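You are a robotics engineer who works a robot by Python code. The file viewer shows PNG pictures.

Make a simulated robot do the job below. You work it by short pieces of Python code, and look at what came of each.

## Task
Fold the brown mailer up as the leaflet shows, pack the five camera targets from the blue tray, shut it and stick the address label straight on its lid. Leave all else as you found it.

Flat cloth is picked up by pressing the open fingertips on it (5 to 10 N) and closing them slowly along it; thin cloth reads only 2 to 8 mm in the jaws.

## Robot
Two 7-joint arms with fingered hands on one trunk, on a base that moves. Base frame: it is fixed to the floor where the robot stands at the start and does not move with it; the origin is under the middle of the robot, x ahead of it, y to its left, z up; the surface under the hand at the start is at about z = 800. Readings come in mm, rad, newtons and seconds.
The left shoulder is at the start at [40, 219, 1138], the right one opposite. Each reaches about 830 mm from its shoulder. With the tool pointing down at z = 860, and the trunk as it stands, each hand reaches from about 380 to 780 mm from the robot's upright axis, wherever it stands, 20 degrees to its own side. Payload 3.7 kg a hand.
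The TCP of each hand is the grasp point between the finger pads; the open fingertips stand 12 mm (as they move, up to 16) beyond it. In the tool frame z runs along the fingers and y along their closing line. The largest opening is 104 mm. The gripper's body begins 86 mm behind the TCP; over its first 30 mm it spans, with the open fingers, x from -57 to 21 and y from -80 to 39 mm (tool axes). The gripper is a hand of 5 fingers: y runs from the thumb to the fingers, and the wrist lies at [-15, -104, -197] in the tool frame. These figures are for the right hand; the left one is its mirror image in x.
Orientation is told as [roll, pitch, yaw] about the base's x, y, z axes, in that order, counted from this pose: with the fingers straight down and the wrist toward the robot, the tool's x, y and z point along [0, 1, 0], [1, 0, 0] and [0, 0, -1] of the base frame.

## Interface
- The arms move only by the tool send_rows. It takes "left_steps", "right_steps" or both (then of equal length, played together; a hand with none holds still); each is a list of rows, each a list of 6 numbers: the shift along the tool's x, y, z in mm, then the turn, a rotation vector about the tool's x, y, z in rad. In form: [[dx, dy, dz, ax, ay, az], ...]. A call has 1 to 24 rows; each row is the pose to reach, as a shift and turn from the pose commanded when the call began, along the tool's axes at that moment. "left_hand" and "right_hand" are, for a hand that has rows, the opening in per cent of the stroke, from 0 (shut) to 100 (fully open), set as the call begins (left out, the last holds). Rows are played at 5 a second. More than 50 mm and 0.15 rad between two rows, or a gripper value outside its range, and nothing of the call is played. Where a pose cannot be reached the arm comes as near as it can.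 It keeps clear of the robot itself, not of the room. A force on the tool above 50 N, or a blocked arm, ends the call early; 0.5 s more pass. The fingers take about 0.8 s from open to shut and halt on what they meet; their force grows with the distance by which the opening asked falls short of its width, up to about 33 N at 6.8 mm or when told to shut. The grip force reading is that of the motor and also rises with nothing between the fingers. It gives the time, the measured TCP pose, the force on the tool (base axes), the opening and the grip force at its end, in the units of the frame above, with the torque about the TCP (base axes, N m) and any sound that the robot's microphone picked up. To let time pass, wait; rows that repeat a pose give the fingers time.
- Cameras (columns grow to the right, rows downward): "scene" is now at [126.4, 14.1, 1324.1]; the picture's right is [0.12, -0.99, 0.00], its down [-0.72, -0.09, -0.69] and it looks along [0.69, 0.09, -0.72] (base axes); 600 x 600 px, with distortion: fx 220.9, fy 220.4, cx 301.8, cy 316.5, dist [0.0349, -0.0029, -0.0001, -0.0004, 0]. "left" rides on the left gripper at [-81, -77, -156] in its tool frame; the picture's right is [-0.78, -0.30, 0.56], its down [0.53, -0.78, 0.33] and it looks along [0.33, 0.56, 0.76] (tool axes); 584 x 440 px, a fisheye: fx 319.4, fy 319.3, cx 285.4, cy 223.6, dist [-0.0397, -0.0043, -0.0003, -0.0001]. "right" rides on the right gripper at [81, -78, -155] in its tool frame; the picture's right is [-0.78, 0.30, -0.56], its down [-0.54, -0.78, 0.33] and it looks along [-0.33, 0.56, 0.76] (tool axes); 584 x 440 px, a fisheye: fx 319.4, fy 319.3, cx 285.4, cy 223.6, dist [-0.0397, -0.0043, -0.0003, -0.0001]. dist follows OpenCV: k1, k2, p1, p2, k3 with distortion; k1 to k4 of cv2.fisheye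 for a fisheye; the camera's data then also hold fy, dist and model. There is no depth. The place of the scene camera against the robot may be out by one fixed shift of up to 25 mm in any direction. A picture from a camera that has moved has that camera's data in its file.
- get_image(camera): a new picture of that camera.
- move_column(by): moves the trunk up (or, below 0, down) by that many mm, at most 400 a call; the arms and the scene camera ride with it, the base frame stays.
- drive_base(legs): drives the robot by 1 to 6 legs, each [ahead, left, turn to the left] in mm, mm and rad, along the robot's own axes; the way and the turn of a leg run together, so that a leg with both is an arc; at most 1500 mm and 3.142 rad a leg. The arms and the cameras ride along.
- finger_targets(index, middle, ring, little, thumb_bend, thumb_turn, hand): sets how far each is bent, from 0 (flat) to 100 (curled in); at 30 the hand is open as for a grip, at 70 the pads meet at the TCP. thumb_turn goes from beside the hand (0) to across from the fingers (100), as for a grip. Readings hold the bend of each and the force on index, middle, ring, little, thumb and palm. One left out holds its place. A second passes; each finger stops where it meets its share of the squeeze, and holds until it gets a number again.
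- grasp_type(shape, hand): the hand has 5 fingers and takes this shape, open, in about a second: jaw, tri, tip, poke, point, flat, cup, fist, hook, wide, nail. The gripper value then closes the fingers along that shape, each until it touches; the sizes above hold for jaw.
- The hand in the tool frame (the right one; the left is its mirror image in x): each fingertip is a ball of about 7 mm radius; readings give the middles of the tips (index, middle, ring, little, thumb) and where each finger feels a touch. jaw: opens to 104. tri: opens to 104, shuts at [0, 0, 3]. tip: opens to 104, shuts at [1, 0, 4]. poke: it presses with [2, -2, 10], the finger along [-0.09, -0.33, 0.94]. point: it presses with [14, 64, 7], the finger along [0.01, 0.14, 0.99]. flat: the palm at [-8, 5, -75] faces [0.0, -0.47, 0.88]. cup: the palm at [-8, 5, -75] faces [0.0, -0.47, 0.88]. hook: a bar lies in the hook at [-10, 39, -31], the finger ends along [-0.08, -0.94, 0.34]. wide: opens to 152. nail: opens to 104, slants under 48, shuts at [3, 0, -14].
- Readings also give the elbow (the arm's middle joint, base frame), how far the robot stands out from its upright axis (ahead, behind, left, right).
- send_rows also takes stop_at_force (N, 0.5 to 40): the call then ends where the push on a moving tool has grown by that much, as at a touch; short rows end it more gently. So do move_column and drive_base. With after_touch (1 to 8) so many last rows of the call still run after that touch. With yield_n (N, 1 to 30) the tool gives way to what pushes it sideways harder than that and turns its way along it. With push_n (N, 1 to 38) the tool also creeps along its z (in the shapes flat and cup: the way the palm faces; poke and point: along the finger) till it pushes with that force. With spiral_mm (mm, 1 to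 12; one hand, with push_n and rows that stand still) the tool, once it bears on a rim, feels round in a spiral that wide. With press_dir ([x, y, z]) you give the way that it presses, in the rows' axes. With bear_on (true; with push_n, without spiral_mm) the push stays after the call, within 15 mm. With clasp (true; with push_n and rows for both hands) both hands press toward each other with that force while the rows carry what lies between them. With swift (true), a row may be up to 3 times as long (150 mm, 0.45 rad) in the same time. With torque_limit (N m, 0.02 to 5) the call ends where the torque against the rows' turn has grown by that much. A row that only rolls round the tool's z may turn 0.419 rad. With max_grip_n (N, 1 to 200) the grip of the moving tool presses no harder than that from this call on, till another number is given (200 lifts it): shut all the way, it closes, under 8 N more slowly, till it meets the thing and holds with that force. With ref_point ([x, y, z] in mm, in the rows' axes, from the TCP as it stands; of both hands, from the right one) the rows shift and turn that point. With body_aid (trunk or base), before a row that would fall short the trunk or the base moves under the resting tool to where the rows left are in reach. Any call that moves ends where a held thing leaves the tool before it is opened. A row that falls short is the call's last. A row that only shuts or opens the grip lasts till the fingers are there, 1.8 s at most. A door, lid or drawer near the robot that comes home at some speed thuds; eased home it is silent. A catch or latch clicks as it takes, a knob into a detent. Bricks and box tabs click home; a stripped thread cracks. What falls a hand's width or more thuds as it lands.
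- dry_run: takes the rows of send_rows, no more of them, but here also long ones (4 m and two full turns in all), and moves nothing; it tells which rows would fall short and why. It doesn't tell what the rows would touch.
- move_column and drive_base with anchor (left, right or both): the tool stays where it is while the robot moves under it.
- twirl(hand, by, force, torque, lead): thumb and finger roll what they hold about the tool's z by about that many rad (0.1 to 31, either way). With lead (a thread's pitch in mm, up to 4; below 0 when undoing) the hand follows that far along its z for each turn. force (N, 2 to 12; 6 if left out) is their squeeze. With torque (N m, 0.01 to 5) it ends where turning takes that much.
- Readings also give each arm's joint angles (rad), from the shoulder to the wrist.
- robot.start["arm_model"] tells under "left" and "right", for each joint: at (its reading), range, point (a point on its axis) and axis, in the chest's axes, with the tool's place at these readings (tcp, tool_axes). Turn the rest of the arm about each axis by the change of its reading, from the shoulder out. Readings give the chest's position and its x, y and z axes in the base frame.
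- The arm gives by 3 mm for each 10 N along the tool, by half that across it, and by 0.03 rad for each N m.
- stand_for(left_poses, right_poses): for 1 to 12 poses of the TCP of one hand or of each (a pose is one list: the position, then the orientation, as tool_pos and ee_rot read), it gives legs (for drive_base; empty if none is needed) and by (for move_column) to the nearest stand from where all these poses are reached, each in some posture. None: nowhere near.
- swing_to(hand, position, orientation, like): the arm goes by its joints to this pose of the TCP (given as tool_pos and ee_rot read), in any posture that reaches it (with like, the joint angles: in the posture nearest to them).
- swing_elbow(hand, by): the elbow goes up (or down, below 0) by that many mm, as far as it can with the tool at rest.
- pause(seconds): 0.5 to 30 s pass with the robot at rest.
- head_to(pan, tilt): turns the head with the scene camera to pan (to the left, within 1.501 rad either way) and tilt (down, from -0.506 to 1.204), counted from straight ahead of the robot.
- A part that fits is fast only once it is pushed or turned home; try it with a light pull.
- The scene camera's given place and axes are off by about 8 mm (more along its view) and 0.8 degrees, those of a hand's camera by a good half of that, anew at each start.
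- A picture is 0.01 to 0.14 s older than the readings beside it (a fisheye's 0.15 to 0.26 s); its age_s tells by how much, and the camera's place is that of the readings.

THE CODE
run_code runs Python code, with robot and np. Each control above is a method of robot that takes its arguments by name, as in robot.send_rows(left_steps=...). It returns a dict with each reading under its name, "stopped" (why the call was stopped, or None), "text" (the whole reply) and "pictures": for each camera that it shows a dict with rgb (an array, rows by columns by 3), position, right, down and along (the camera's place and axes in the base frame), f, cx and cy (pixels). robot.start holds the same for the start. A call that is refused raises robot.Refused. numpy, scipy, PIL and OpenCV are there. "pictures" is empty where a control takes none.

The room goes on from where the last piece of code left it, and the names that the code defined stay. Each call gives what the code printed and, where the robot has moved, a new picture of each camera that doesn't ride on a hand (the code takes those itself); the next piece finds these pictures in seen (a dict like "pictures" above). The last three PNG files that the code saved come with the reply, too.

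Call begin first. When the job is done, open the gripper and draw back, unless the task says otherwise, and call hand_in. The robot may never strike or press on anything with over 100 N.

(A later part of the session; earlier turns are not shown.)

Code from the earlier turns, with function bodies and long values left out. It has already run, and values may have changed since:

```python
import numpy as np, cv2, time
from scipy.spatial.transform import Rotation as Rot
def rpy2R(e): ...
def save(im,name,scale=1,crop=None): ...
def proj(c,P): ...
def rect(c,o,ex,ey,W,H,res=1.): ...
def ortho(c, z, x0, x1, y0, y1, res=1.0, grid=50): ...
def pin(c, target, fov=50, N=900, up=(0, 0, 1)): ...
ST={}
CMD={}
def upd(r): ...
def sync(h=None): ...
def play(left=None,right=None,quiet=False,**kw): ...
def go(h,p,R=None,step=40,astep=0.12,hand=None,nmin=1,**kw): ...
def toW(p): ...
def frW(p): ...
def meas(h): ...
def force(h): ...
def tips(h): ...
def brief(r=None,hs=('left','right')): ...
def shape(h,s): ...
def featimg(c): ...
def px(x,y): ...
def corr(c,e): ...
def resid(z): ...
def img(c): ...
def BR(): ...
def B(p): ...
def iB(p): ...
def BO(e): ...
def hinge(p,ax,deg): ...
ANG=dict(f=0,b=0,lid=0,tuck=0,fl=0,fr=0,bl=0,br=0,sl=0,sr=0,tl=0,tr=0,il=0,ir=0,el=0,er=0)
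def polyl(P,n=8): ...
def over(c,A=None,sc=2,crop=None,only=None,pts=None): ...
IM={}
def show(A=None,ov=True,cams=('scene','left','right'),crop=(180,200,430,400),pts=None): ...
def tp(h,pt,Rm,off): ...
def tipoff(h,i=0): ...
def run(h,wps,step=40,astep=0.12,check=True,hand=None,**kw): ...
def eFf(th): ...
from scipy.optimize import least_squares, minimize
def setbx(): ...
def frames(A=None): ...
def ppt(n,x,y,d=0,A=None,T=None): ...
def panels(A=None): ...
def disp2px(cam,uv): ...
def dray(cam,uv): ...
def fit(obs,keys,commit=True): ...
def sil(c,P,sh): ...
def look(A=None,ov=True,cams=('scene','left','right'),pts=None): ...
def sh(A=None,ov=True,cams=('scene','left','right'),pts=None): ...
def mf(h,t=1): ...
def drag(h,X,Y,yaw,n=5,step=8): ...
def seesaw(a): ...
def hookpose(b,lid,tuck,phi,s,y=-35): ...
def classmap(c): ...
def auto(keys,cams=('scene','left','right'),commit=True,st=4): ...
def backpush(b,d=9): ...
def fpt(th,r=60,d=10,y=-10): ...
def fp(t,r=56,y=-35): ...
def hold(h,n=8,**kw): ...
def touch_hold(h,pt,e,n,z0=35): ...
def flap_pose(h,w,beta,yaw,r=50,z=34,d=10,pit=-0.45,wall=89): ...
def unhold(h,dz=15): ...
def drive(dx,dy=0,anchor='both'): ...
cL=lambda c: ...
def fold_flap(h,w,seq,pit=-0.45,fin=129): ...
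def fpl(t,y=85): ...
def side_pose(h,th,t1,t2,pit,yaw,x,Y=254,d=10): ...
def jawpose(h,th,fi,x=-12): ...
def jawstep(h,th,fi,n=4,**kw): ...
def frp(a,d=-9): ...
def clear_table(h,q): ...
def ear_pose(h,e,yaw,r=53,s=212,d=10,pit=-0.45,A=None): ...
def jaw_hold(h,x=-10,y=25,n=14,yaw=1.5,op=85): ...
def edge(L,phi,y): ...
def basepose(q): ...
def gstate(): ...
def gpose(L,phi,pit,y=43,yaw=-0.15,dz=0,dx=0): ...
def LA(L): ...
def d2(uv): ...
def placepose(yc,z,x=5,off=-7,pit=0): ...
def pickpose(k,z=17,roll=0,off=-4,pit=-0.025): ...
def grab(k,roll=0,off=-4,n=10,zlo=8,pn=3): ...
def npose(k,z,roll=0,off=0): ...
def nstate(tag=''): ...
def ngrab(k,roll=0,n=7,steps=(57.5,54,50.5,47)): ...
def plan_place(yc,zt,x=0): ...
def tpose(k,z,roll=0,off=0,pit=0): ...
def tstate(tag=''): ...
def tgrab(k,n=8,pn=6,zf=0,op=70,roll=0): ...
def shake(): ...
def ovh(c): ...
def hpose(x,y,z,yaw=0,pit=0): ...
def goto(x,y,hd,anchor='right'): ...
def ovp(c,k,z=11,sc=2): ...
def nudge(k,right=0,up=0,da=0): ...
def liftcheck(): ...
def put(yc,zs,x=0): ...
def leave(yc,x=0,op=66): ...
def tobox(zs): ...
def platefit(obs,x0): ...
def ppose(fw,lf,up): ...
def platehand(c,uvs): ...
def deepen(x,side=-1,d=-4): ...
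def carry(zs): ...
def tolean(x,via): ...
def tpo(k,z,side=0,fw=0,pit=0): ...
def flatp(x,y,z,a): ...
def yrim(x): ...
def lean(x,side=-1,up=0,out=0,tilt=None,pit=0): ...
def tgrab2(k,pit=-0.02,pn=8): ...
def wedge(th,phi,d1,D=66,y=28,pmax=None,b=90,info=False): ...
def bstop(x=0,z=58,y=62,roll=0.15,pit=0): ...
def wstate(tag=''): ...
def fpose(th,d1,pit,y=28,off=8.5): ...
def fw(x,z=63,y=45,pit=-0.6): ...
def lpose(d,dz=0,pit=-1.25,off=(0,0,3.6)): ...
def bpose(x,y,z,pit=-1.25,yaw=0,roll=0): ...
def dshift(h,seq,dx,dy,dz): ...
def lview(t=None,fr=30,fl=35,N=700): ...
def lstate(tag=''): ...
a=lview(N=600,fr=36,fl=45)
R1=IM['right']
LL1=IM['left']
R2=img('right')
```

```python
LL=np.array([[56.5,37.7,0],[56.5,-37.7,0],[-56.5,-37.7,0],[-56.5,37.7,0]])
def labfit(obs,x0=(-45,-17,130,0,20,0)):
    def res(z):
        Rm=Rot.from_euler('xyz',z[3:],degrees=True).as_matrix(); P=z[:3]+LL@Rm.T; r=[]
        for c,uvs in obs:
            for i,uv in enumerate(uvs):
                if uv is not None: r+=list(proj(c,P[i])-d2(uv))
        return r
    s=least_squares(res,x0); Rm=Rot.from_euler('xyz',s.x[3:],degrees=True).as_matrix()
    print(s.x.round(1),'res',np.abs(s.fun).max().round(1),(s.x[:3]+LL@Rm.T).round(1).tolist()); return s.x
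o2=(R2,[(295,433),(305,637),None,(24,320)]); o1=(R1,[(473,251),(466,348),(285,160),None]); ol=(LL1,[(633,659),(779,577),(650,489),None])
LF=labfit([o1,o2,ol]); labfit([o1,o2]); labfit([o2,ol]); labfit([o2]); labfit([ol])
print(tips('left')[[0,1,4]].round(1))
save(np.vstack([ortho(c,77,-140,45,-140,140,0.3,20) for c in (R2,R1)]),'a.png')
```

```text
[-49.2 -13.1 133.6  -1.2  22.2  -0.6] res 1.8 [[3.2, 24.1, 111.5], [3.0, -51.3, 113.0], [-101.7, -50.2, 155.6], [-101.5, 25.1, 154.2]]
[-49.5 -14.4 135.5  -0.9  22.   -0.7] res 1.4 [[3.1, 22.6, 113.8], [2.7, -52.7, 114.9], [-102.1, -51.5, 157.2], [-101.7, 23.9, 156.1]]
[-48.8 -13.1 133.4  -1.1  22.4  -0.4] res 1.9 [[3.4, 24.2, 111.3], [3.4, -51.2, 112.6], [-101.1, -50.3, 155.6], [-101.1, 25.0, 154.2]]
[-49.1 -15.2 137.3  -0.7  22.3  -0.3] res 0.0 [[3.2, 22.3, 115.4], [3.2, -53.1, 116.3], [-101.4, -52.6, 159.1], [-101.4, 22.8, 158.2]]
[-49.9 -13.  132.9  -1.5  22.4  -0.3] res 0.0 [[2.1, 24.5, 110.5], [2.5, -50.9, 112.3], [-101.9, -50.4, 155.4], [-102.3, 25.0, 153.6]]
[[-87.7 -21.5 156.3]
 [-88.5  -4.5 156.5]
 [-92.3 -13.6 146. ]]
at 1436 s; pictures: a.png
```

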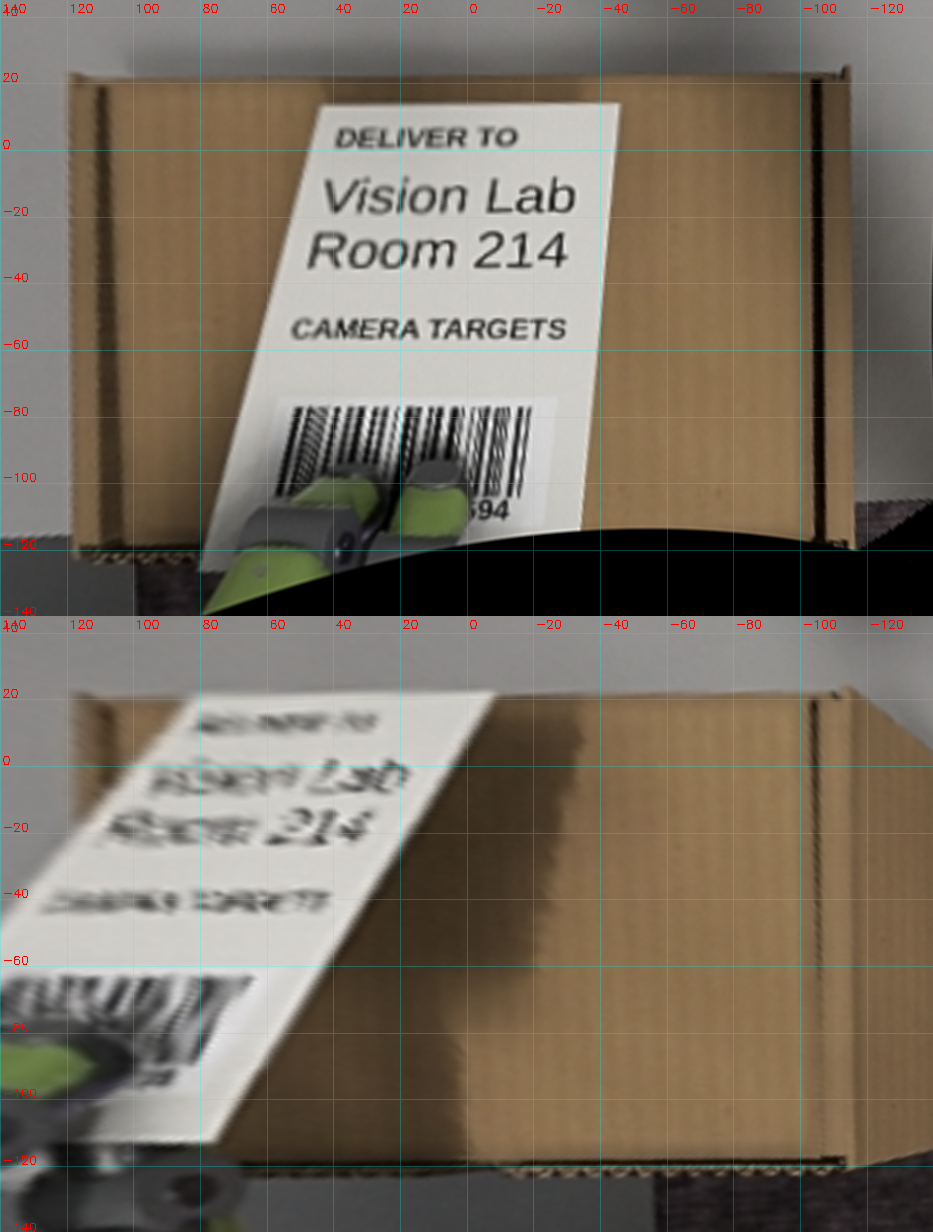

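```python
ANG.update(X=-50,Y=2,yaw=0.3,f=89.5); setbx(); sync()
def T4(p,Rm): T=np.eye(4); T[:3,:3]=Rm; T[:3,3]=p; return T
def labT(z): return T4(z[:3],Rot.from_euler('xyz',z[3:],degrees=True).as_matrix())
def labgoal(dz,al,x=7.2,y=-18,yaw=0.3):
    Rm=Rot.from_euler('xyz',[0,al,yaw],degrees=True).as_matrix(); return T4(np.array([x,y,76.8+dz])-Rm@[56.5,0,0],Rm)
GL=np.linalg.inv(labT(LF))@T4(*meas('left'))
def handfor(T): H=T@GL; return (H[:3,3],H[:3,:3])
run('left',[handfor(labgoal(15,22.2)),handfor(labgoal(4,22.2))],step=5,quiet=True)
shape('right','poke'); print(ST['right_fingertips']); sync('right')
run('right',[([40,-50,140],[0,-0.1,1.1])],step=15,quiet=True); upd(robot.pause(seconds=0.8)); brief()
R3=img('right'); LL3=img('left'); save(R3['rgb'],'a.png',2); save(LL3['rgb'],'b.png',2)
Tn=T4(*meas('left'))@np.linalg.inv(GL); Pn=Tn[:3,3]+LL@Tn[:3,:3].T
for c in(R3,LL3): print(((proj(c,Pn)+0.5)*2-0.5).round(0).tolist())
```

```text
[[2.6, 6.7, 5.3], [-8.6, -2.5, -45.4], [-25.1, -7.4, -49.5], [-37.6, -8.6, -55.3], [10.5, 1.1, -39.3]]
t=1441.1
 left p=[-88.4 -21.8 120.3] rpy=[0.05, -1.25, -0.03] F=[ 0.3  1.5 -0.3] w=0.1 ff=[4.7, 4.0, 0.1, 0.1, 8.8, 0.0] err=2.3
 right p=[ 39.9 -50.6 139.9] rpy=[0.0, -0.1, 1.1] F=[ 0.8 -0.5  0.3] w=0.0 ff=[0.0, 0.0, 0.0, 0.0, 0.1, 0.0] err=0.6
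[[383.0, 436.0], [390.0, 631.0], [78.0, 576.0], [122.0, 322.0]]
[[638.0, 656.0], [783.0, 575.0], [656.0, 488.0], [458.0, 613.0]]
at 1441 s; pictures: scene, a.png, b.png
```

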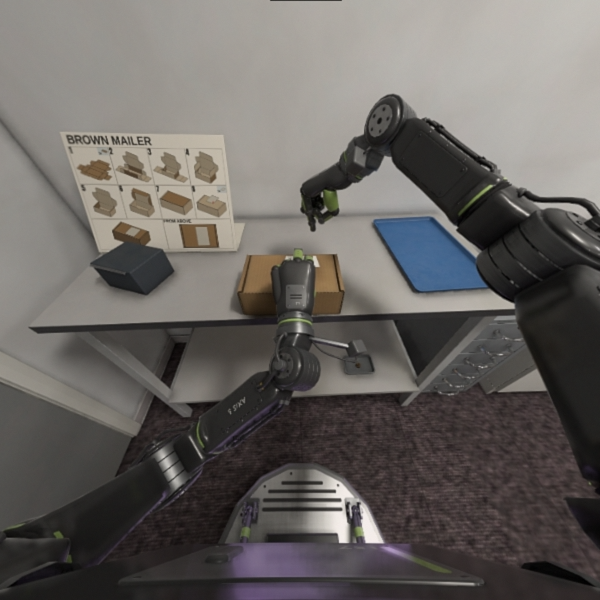

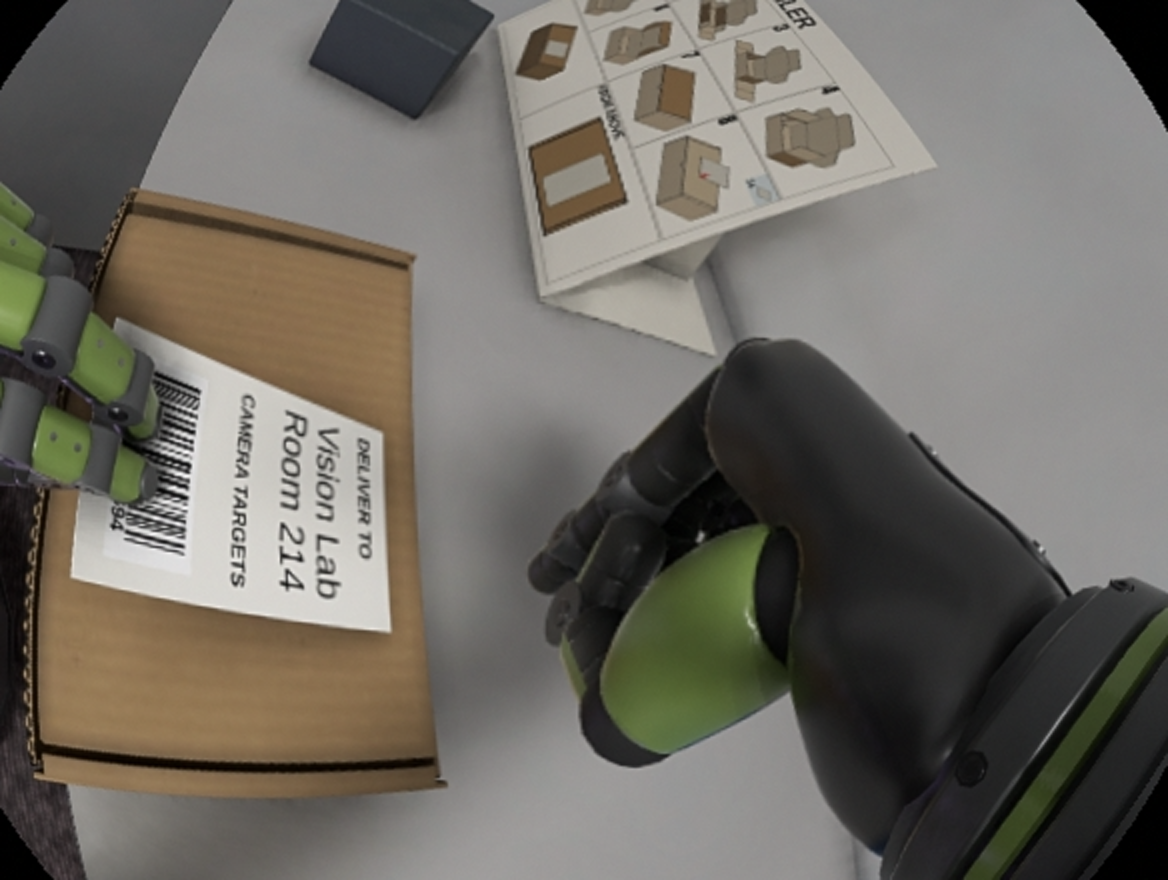

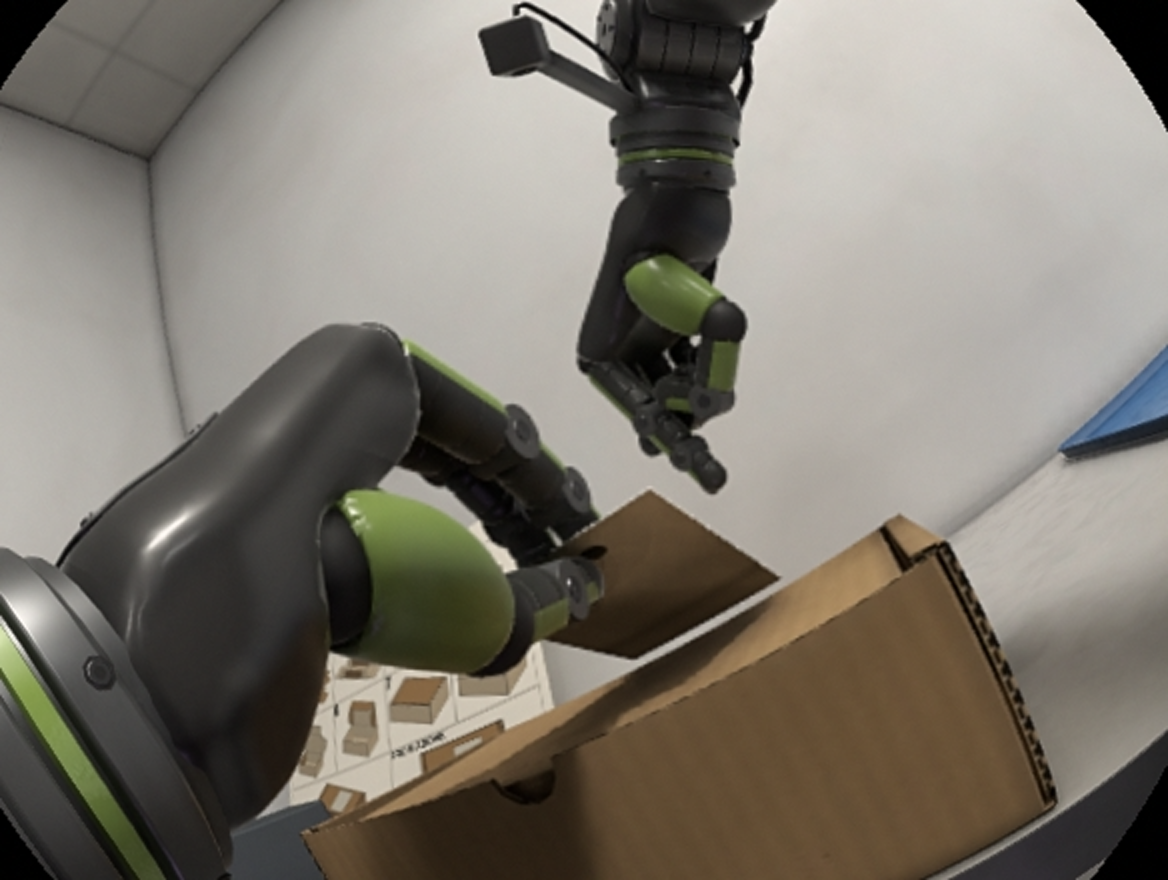

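```python
o3=(R3,[(382,432),(390,632),(71,578),(117,318)]); ol=(LL3,[(633,659),(779,577),(650,489),None])
LF3=labfit([o3,ol],LF); labfit([o3],LF); labfit([ol],LF)
save(ortho(R3,77,-140,45,-140,140,0.25,20),'a.png')
```

```text
[-46.3 -20.  103.2   0.3  22.1   0.6] res 1.9 [[5.7, 18.2, 82.1], [6.4, -57.2, 81.7], [-98.3, -58.3, 124.3], [-99.0, 17.1, 124.6]]
[-46.3 -21.6 106.1   0.5  22.4   0.7] res 0.2 [[5.6, 16.8, 84.9], [6.3, -58.6, 84.3], [-98.2, -59.9, 127.4], [-98.9, 15.4, 127.9]]
[-47.  -19.3 102.8  -0.3  22.4   0.6] res 0.0 [[4.7, 19.0, 81.0], [5.8, -56.4, 81.4], [-98.7, -57.6, 124.5], [-99.7, 17.8, 124.1]]
at 1441 s; pictures: a.png
```

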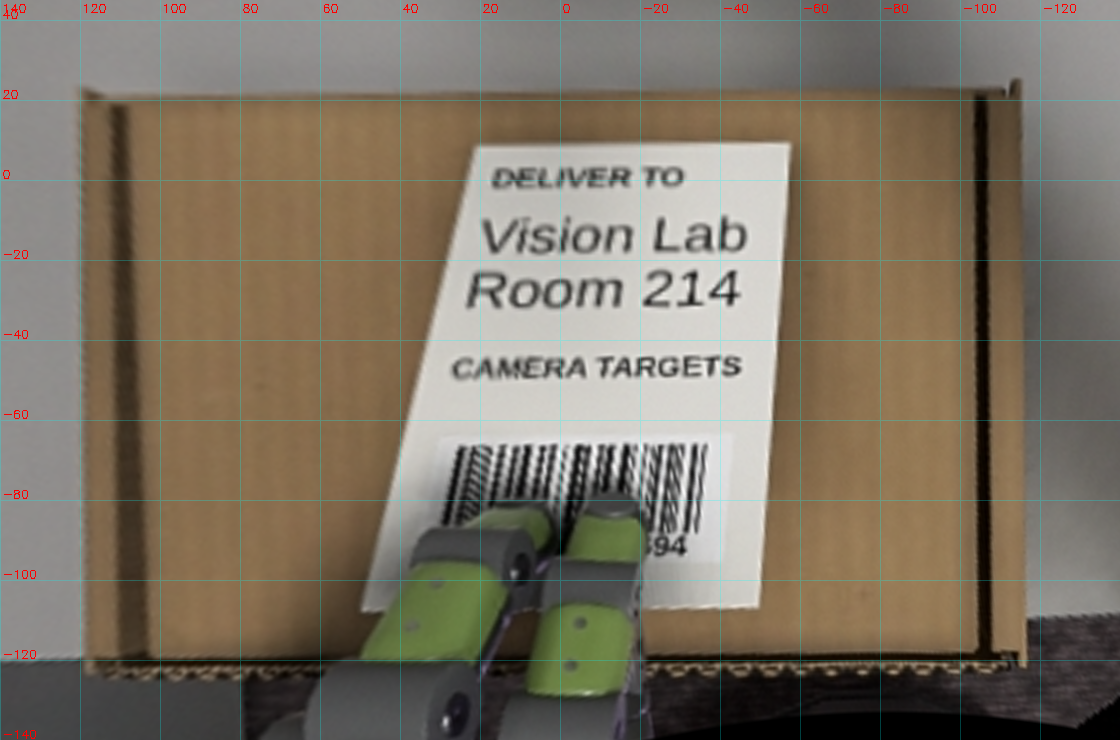

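```python
sync('left'); GL=np.linalg.inv(labT(LF3))@T4(*meas('left'))
H0=handfor(labgoal(0,22.1,7.0,-17.8,0.35)); LP=np.array([-45,0,0,1.])
def arc(al,dz=0): return (H0[0]+(labgoal(dz,al,7.0,-17.8,0.35)@LP)[:3]-(labgoal(0,22.1,7.0,-17.8,0.35)@LP)[:3],H0[1])
run('left',[arc(22.1,3)],step=3,quiet=True); upd(robot.pause(seconds=0.5)); brief(hs=('left',))
run('left',[arc(22.1),arc(19),arc(16),arc(13.5)],step=1.5,stop_at_force=2.5,quiet=True); upd(robot.pause(seconds=0.6)); brief(hs=('left',)); print(tips('left')[[0,1,4]].round(1))
R4=img('right'); LL4=img('left'); save(ortho(R4,77,-140,45,-140,140,0.25,20),'a.png'); save(pin(LL4,[-80,-20,85],45,900),'b.png'); save(R4['rgb'],'c.png',2)
```

```text
t=1442.3
 left p=[-88.  -18.7 117.3] rpy=[0.05, -1.25, -0.03] F=[-0.4  0.2  0.3] w=0.1 ff=[4.7, 4.1, 0.0, 0.0, 8.8, 0.0] err=1.4
t=1445.9
 left p=[-93.7 -19.1 100.4] rpy=[0.05, -1.25, -0.03] F=[0.2 0.6 1.2] w=0.1 ff=[4.9, 3.9, 0.0, 0.1, 8.4, 0.0] err=1.8
[[-88.9 -26.8 104.2]
 [-89.4 -10.  106. ]
 [-92.2 -18.6  94.8]]
at 1446 s; pictures: scene, a.png, b.png, c.png
```

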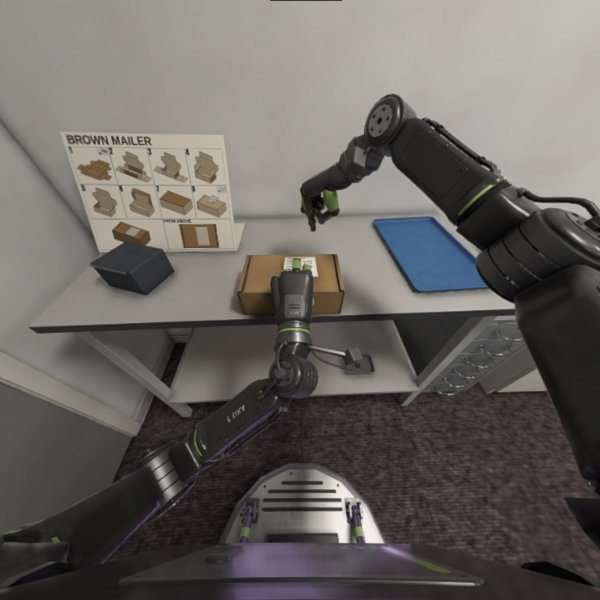

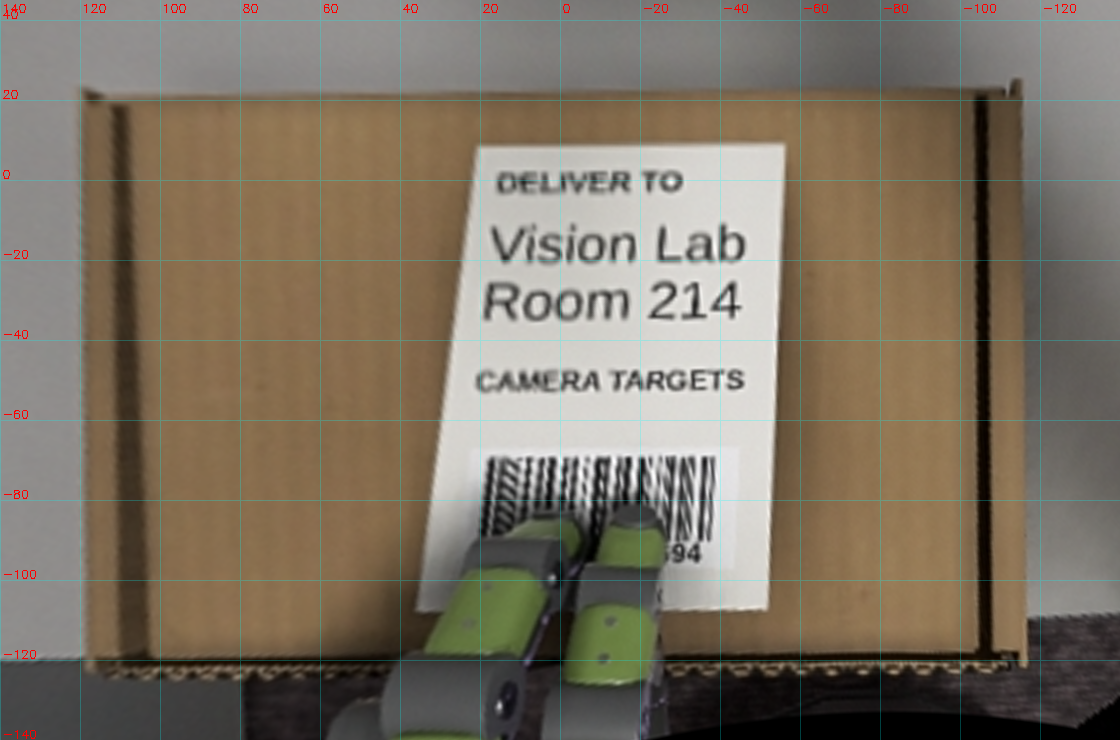

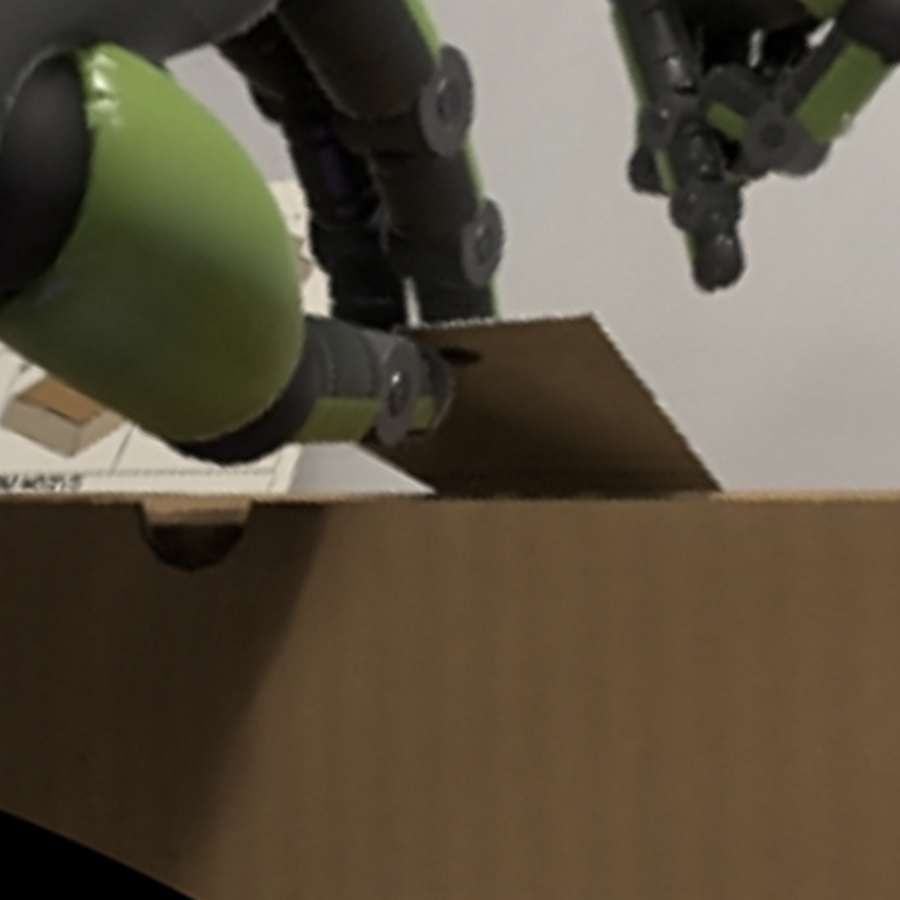

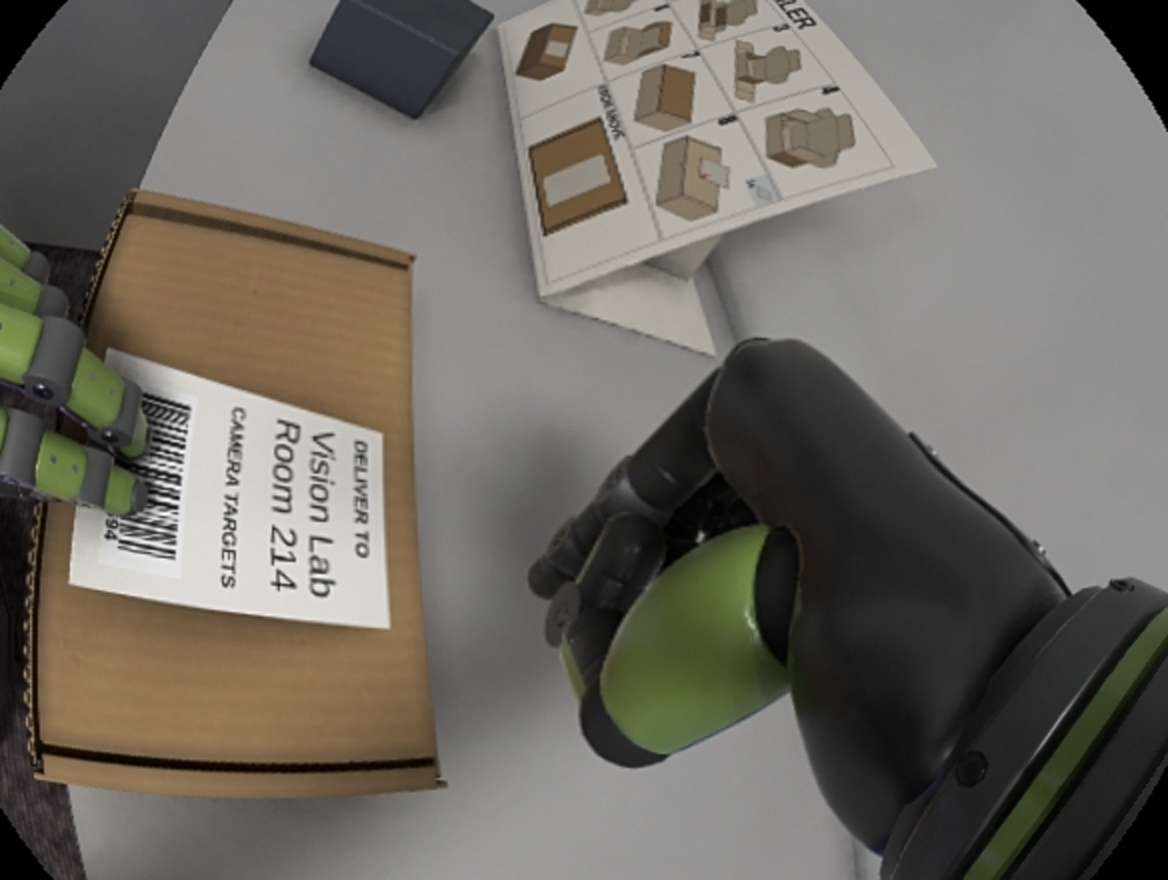

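```python
def pk(x,y,z,yaw=1.1,pit=-0.2): return tp('right',[x,y,z],rpy2R([0,pit,yaw]),[2.6,6.7,5.3])
sync('right'); run('right',[pk(1,-18,112)],step=12,quiet=True); sync('right'); run('right',[pk(1,-18,98)],step=5,quiet=True); print(tips('right')[0].round(1))
run('right',[pk(1,-18,83)],step=1.2,stop_at_force=1.5,quiet=True,check=False); print(tips('right')[0].round(1),ST['right_finger forces'],ST.get('right_touch'))
hold('right',2.5,quiet=True); print(tips('right')[0].round(1),ST['right_finger forces'],force('right').round(1),ST.get('right_touch'))
c=img('right'); save(ortho(c,77,-140,45,-140,140,0.25,20),'a.png'); save(pin(img('left'),[-80,-20,85],45,900),'b.png')
```

```text
[ -2.8 -26.   99.6]
STOPPED: stopped in row 13 (right hand): the force on the tool changed by as much as was asked; the commanded pose now lies on the row's line, as far along as the tool got
[ -3.9 -25.4  85.7] [1.3, 0.0, 0.0, 0.0, 0.0, 0.0] [[4.3, 2.0, 10.4], None, None, None, None]
[ -0.5 -21.2  86.5] [2.7, 0.1, 0.1, 0.0, 0.0, 0.2] [-0.1 -0.9  2.8] [[4.2, 8.5, 12.3], None, None, None, None]
at 1453 s; pictures: scene, a.png, b.png
```

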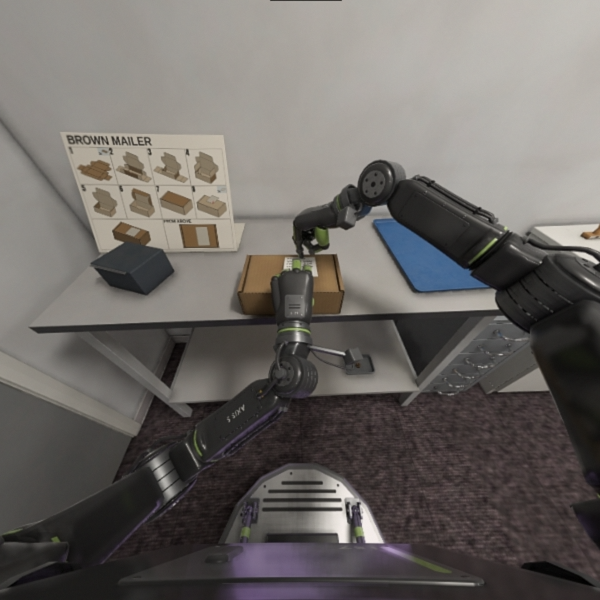

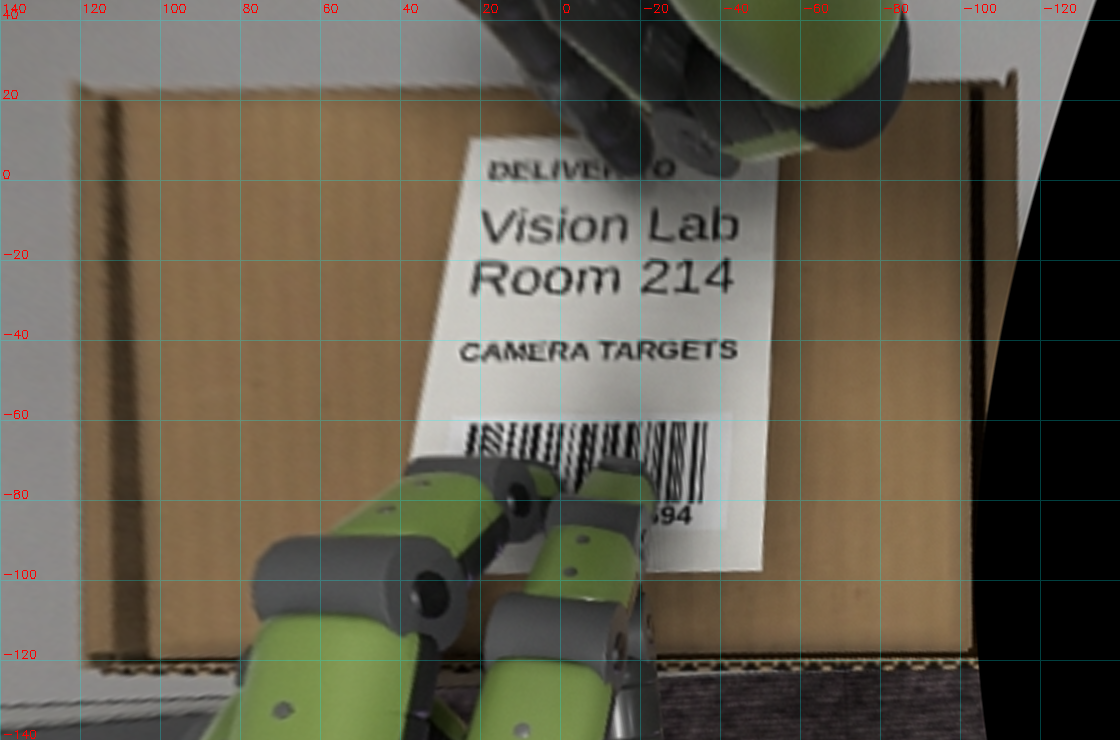

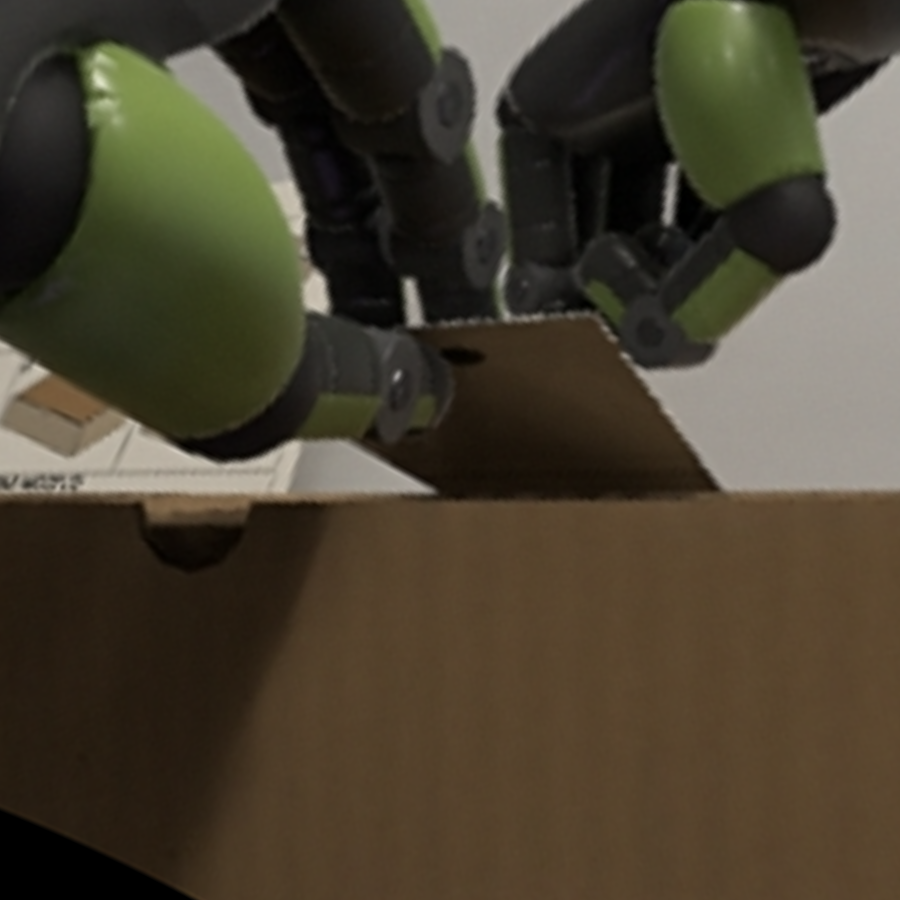

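```python
p,Rm=CMD['left']
play(left=[(p+[0,0,1],Rm)]*4,left_hand=7,quiet=True); print(tips('left')[[0,1,4]].round(1),ST['left_finger forces'],ST['right_finger forces'])
a=ortho(img('right'),77,-140,45,-140,140,0.35,20)
p,Rm=CMD['left']; go('left',p+[-24,0,0],step=2,quiet=True); upd(robot.pause(seconds=0.8)); print(tips('left')[[0,1,4]].round(1),ST['left_finger forces'],ST['right_finger forces'],tips('right')[0].round(1))
save(np.vstack([a,ortho(img('right'),77,-140,45,-140,140,0.35,20)]),'a.png'); save(pin(img('left'),[-80,-20,85],45,900),'b.png')
```

```text
[[-85.4 -26.8 109.3]
 [-85.6  -8.7 108.8]
 [-92.4 -18.7  90.8]] [0.0, 0.1, 0.0, 0.0, 0.2, 0.1] [2.3, 0.1, 0.1, 0.0, 0.1, 0.0]
[[-109.8  -28.3  109.8]
 [-110.8  -10.3  109. ]
 [-117.2  -18.9   89.5]] [0.0, 0.1, 0.1, 0.0, 0.0, 0.0] [2.5, 0.0, 0.1, 0.0, 0.0, 0.0] [ -3.8 -23.8  83.1]
at 1459 s; pictures: scene, a.png, b.png
```

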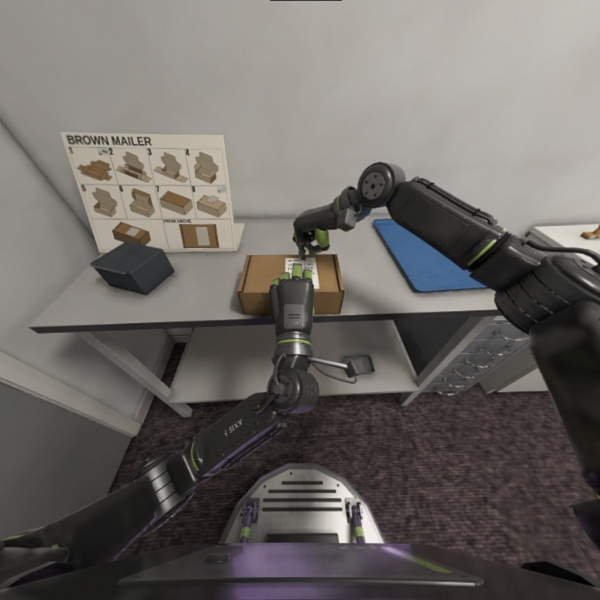

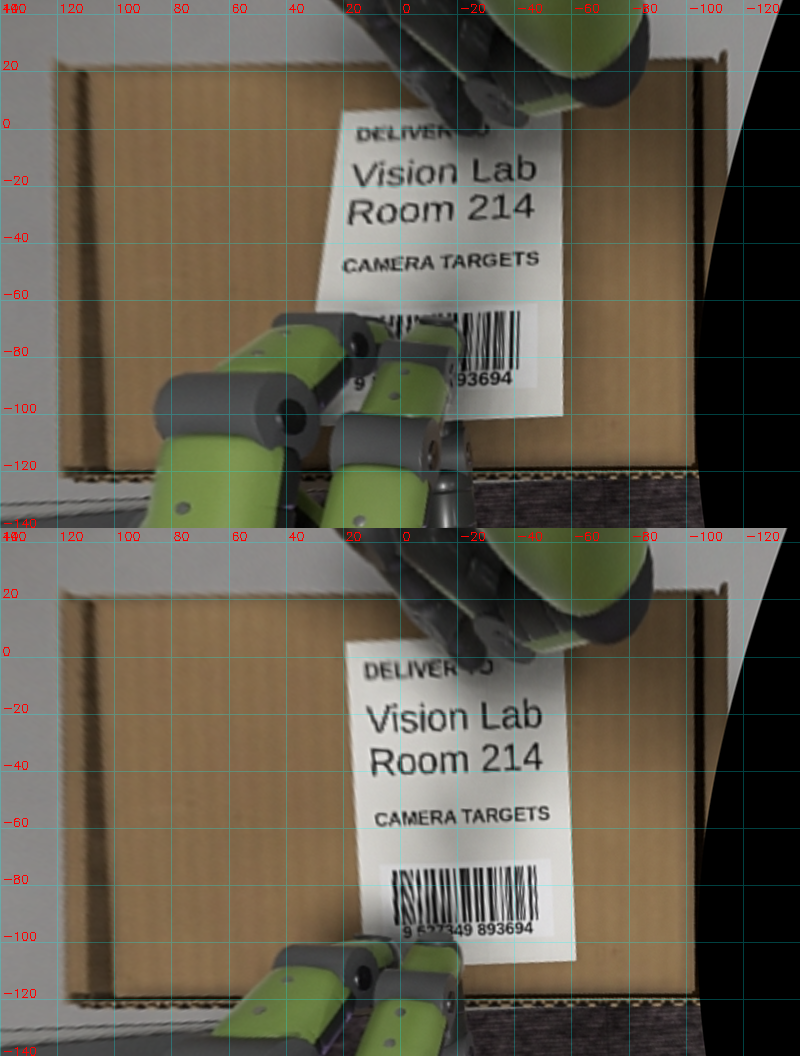

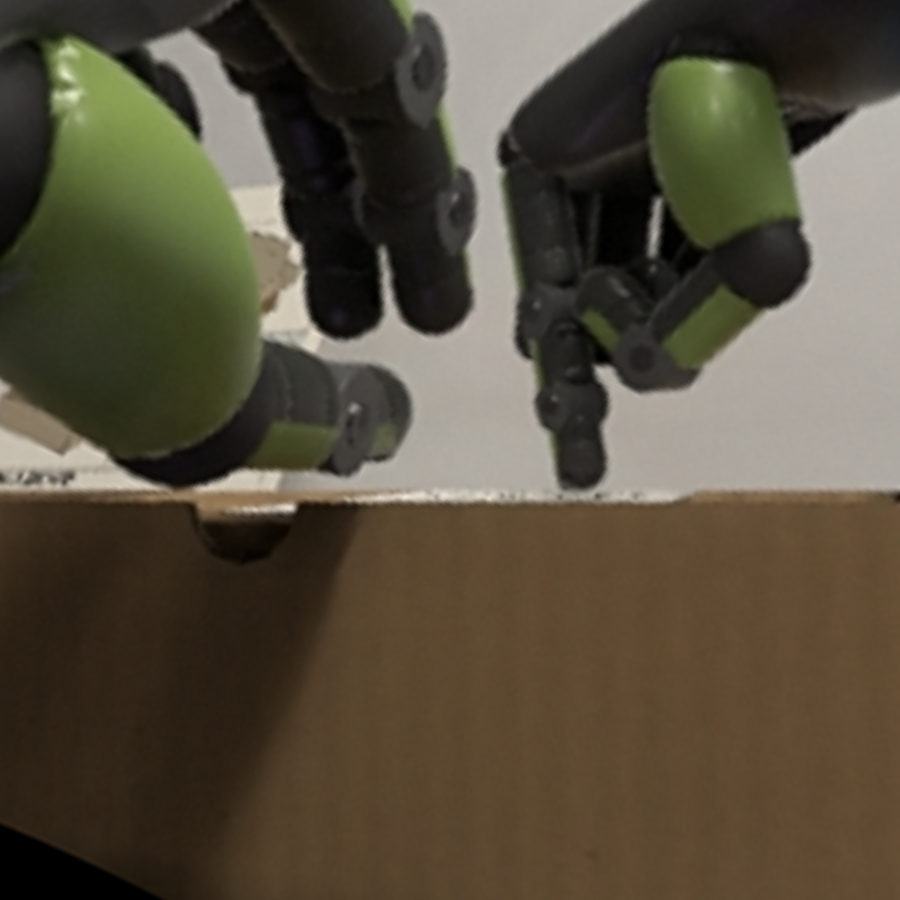

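```python
sync(); go('right',CMD['right'][0]+[0,0,25],step=4,quiet=True)
run('left',[(CMD['left'][0]+[-25,0,15],None),bpose(-110,110,150,-1.0)],step=15,quiet=True)
sync('right'); run('right',[([30,-20,150],[0,-0.1,0.9])],step=15,quiet=True); upd(robot.pause(seconds=0.8))
def labmeas(c,z=76.5,show=True):
    res=0.2; im=rect(c,[45,140,z],[0,-1,0],[-1,0,0],1400,925,res).astype(np.float32); g=cv2.GaussianBlur(im,(0,0),1.5)
    W=lambda u,v: np.array([45-v*res,140-u*res])
    m=((g[...,2]/(g[...,0]+1)>0.8)&(g.mean(2)>90)).astype(np.uint8); m[:150]=0; m[810:]=0; m[:,:400]=0; m[:,1150:]=0
    m=cv2.morphologyEx(m,cv2.MORPH_OPEN,np.ones((3,3),np.uint8))
    cs=max(cv2.findContours(m,cv2.RETR_EXTERNAL,cv2.CHAIN_APPROX_NONE)[0],key=cv2.contourArea)[:,0].astype(float); P=np.array([W(u,v) for u,v in cs]); c0=(P.min(0)+P.max(0))/2; q=P-c0; out={}
    for n,sel,ax in (('far',(q[:,0]>50)&(abs(q[:,1])<30),0),('near',(q[:,0]<-50)&(abs(q[:,1])<30),0),('left',(q[:,1]>30)&(abs(q[:,0])<48),1),('right',(q[:,1]<-30)&(abs(q[:,0])<48),1)):
        k=np.polyfit(q[sel,1-ax],P[sel,ax],1); out[n]=(round(k[1],1),round(np.degrees(np.arctan(k[0]))*(1 if ax else -1),2))
    print(out)
    br=(g[...,0]-g[...,2])/(g.sum(2)+1); pts=[]
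    for u in range(200,1200,10):
        col=br[70:150,u]; i=np.argmax(col>0.08)
        if 0<i: pts.append(W(u,70+i))
    pts=np.array(pts); k=np.polyfit(pts[:,1],pts[:,0],1); print('back edge x %.1f angle %.2f'%(k[1],-np.degrees(np.arctan(k[0]))))
    for n,u0,u1 in(('left gap',110,200),('right gap',1180,1260)):
        pts=np.array([W(u0+np.argmin(g[v,u0:u1].sum(1)),v) for v in range(160,780,10)]); k=np.polyfit(pts[:,0]+49,pts[:,1],1); print(n,'y %.1f angle %.2f'%(k[1],np.degrees(np.arctan(k[0]))))
    if show: save(ortho(c,z,-140,45,-140,140,0.25,20),'a.png')
R5=img('right'); save(R5['rgb'],'b.png',2); labmeas(R5)
```

```text
Traceback (most recent call last):
  File "code199", line 2, in <module>
    run('left',[(CMD['left'][0]+[-25,0,15],None),bpose(-110,110,150,-1.0)],step=15,quiet=True)
    ~~~^^^^^^^^^^^^^^^^^^^^^^^^^^^^^^^^^^^^^^^^^^^^^^^^^^^^^^^^^^^^^^^^^^^^^^^^^^^^^^^^^^^^^^^
Exception: left hand would fall short: row 9, 10, 11, 12 (row 9: joint 4 at its end (1 is at the shoulder); short by 7.0 mm and 0.017 rad; the last pose is in reach with the trunk moved by 100.0 mm; with body_aid the robot looks for a place from which the rows are in reach)
at 1460 s; pictures: scene
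```

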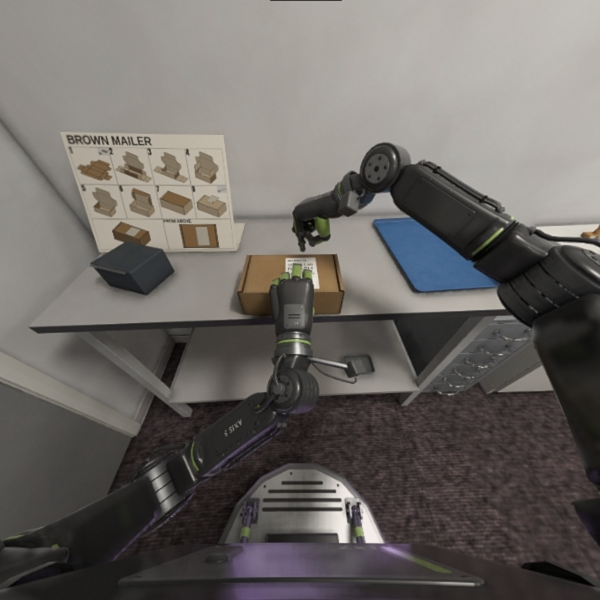

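```python
run('left',[(CMD['left'][0]+[-5,0,30],None),bpose(-20,120,160,-1.0,-0.3),bpose(-10,200,170,-0.6,-0.6)],step=20,quiet=True)
sync('right'); run('right',[([30,-20,150],[0,-0.1,0.9])],step=15,quiet=True); upd(robot.pause(seconds=0.8))
def labmeas(c,z=76.5,show=True):
    res=0.2; im=rect(c,[45,140,z],[0,-1,0],[-1,0,0],1400,925,res).astype(np.float32); g=cv2.GaussianBlur(im,(0,0),1.5)
    if show: save(ortho(c,z,-140,45,-140,140,0.25,20),'a.png')
    W=lambda u,v: np.array([45-v*res,140-u*res])
    m=((g[...,2]/(g[...,0]+1)>0.8)&(g.mean(2)>90)).astype(np.uint8); m[:150]=0; m[810:]=0; m[:,:400]=0; m[:,1150:]=0
    m=cv2.morphologyEx(m,cv2.MORPH_OPEN,np.ones((3,3),np.uint8))
    cs=max(cv2.findContours(m,cv2.RETR_EXTERNAL,cv2.CHAIN_APPROX_NONE)[0],key=cv2.contourArea)[:,0].astype(float); P=np.array([W(u,v) for u,v in cs]); c0=(P.min(0)+P.max(0))/2; q=P-c0; out={}
    for n,sel,ax in (('far',(q[:,0]>50)&(abs(q[:,1])<30),0),('near',(q[:,0]<-50)&(abs(q[:,1])<30),0),('left',(q[:,1]>30)&(abs(q[:,0])<48),1),('right',(q[:,1]<-30)&(abs(q[:,0])<48),1)):
        k=np.polyfit(q[sel,1-ax],P[sel,ax],1); out[n]=(float(round(k[1],1)),float(round(np.degrees(np.arctan(k[0]))*(1 if ax else -1),2)))
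    print(out)
    br=(g[...,0]-g[...,2])/(g.sum(2)+1); pts=[]
    for u in range(200,1200,10):
        col=br[70:150,u]; i=np.argmax(col>0.08)
        if 0<i: pts.append(W(u,70+i))
    pts=np.array(pts); k=np.polyfit(pts[:,1],pts[:,0],1); print('back edge x %.1f angle %.2f'%(k[1],-np.degrees(np.arctan(k[0]))))
    for n,u0,u1 in(('left gap',110,200),('right gap',1180,1260)):
        pts=np.array([W(u0+np.argmin(g[v,u0:u1].sum(1)),v) for v in range(160,780,10)]); k=np.polyfit(pts[:,0]+49,pts[:,1],1); print(n,'y %.1f angle %.2f'%(k[1],np.degrees(np.arctan(k[0]))))
R5=img('right'); save(R5['rgb'],'b.png',2); labmeas(R5)
```

```text
{'far': (7.3, 2.28), 'near': (-107.7, 2.08), 'left': (17.5, 2.71), 'right': (-58.8, 2.01)}
back edge x 23.0 angle 0.54
left gap y 109.4 angle 1.56
right gap y -102.9 angle -5.55
at 1467 s; pictures: scene, b.png, a.png
```

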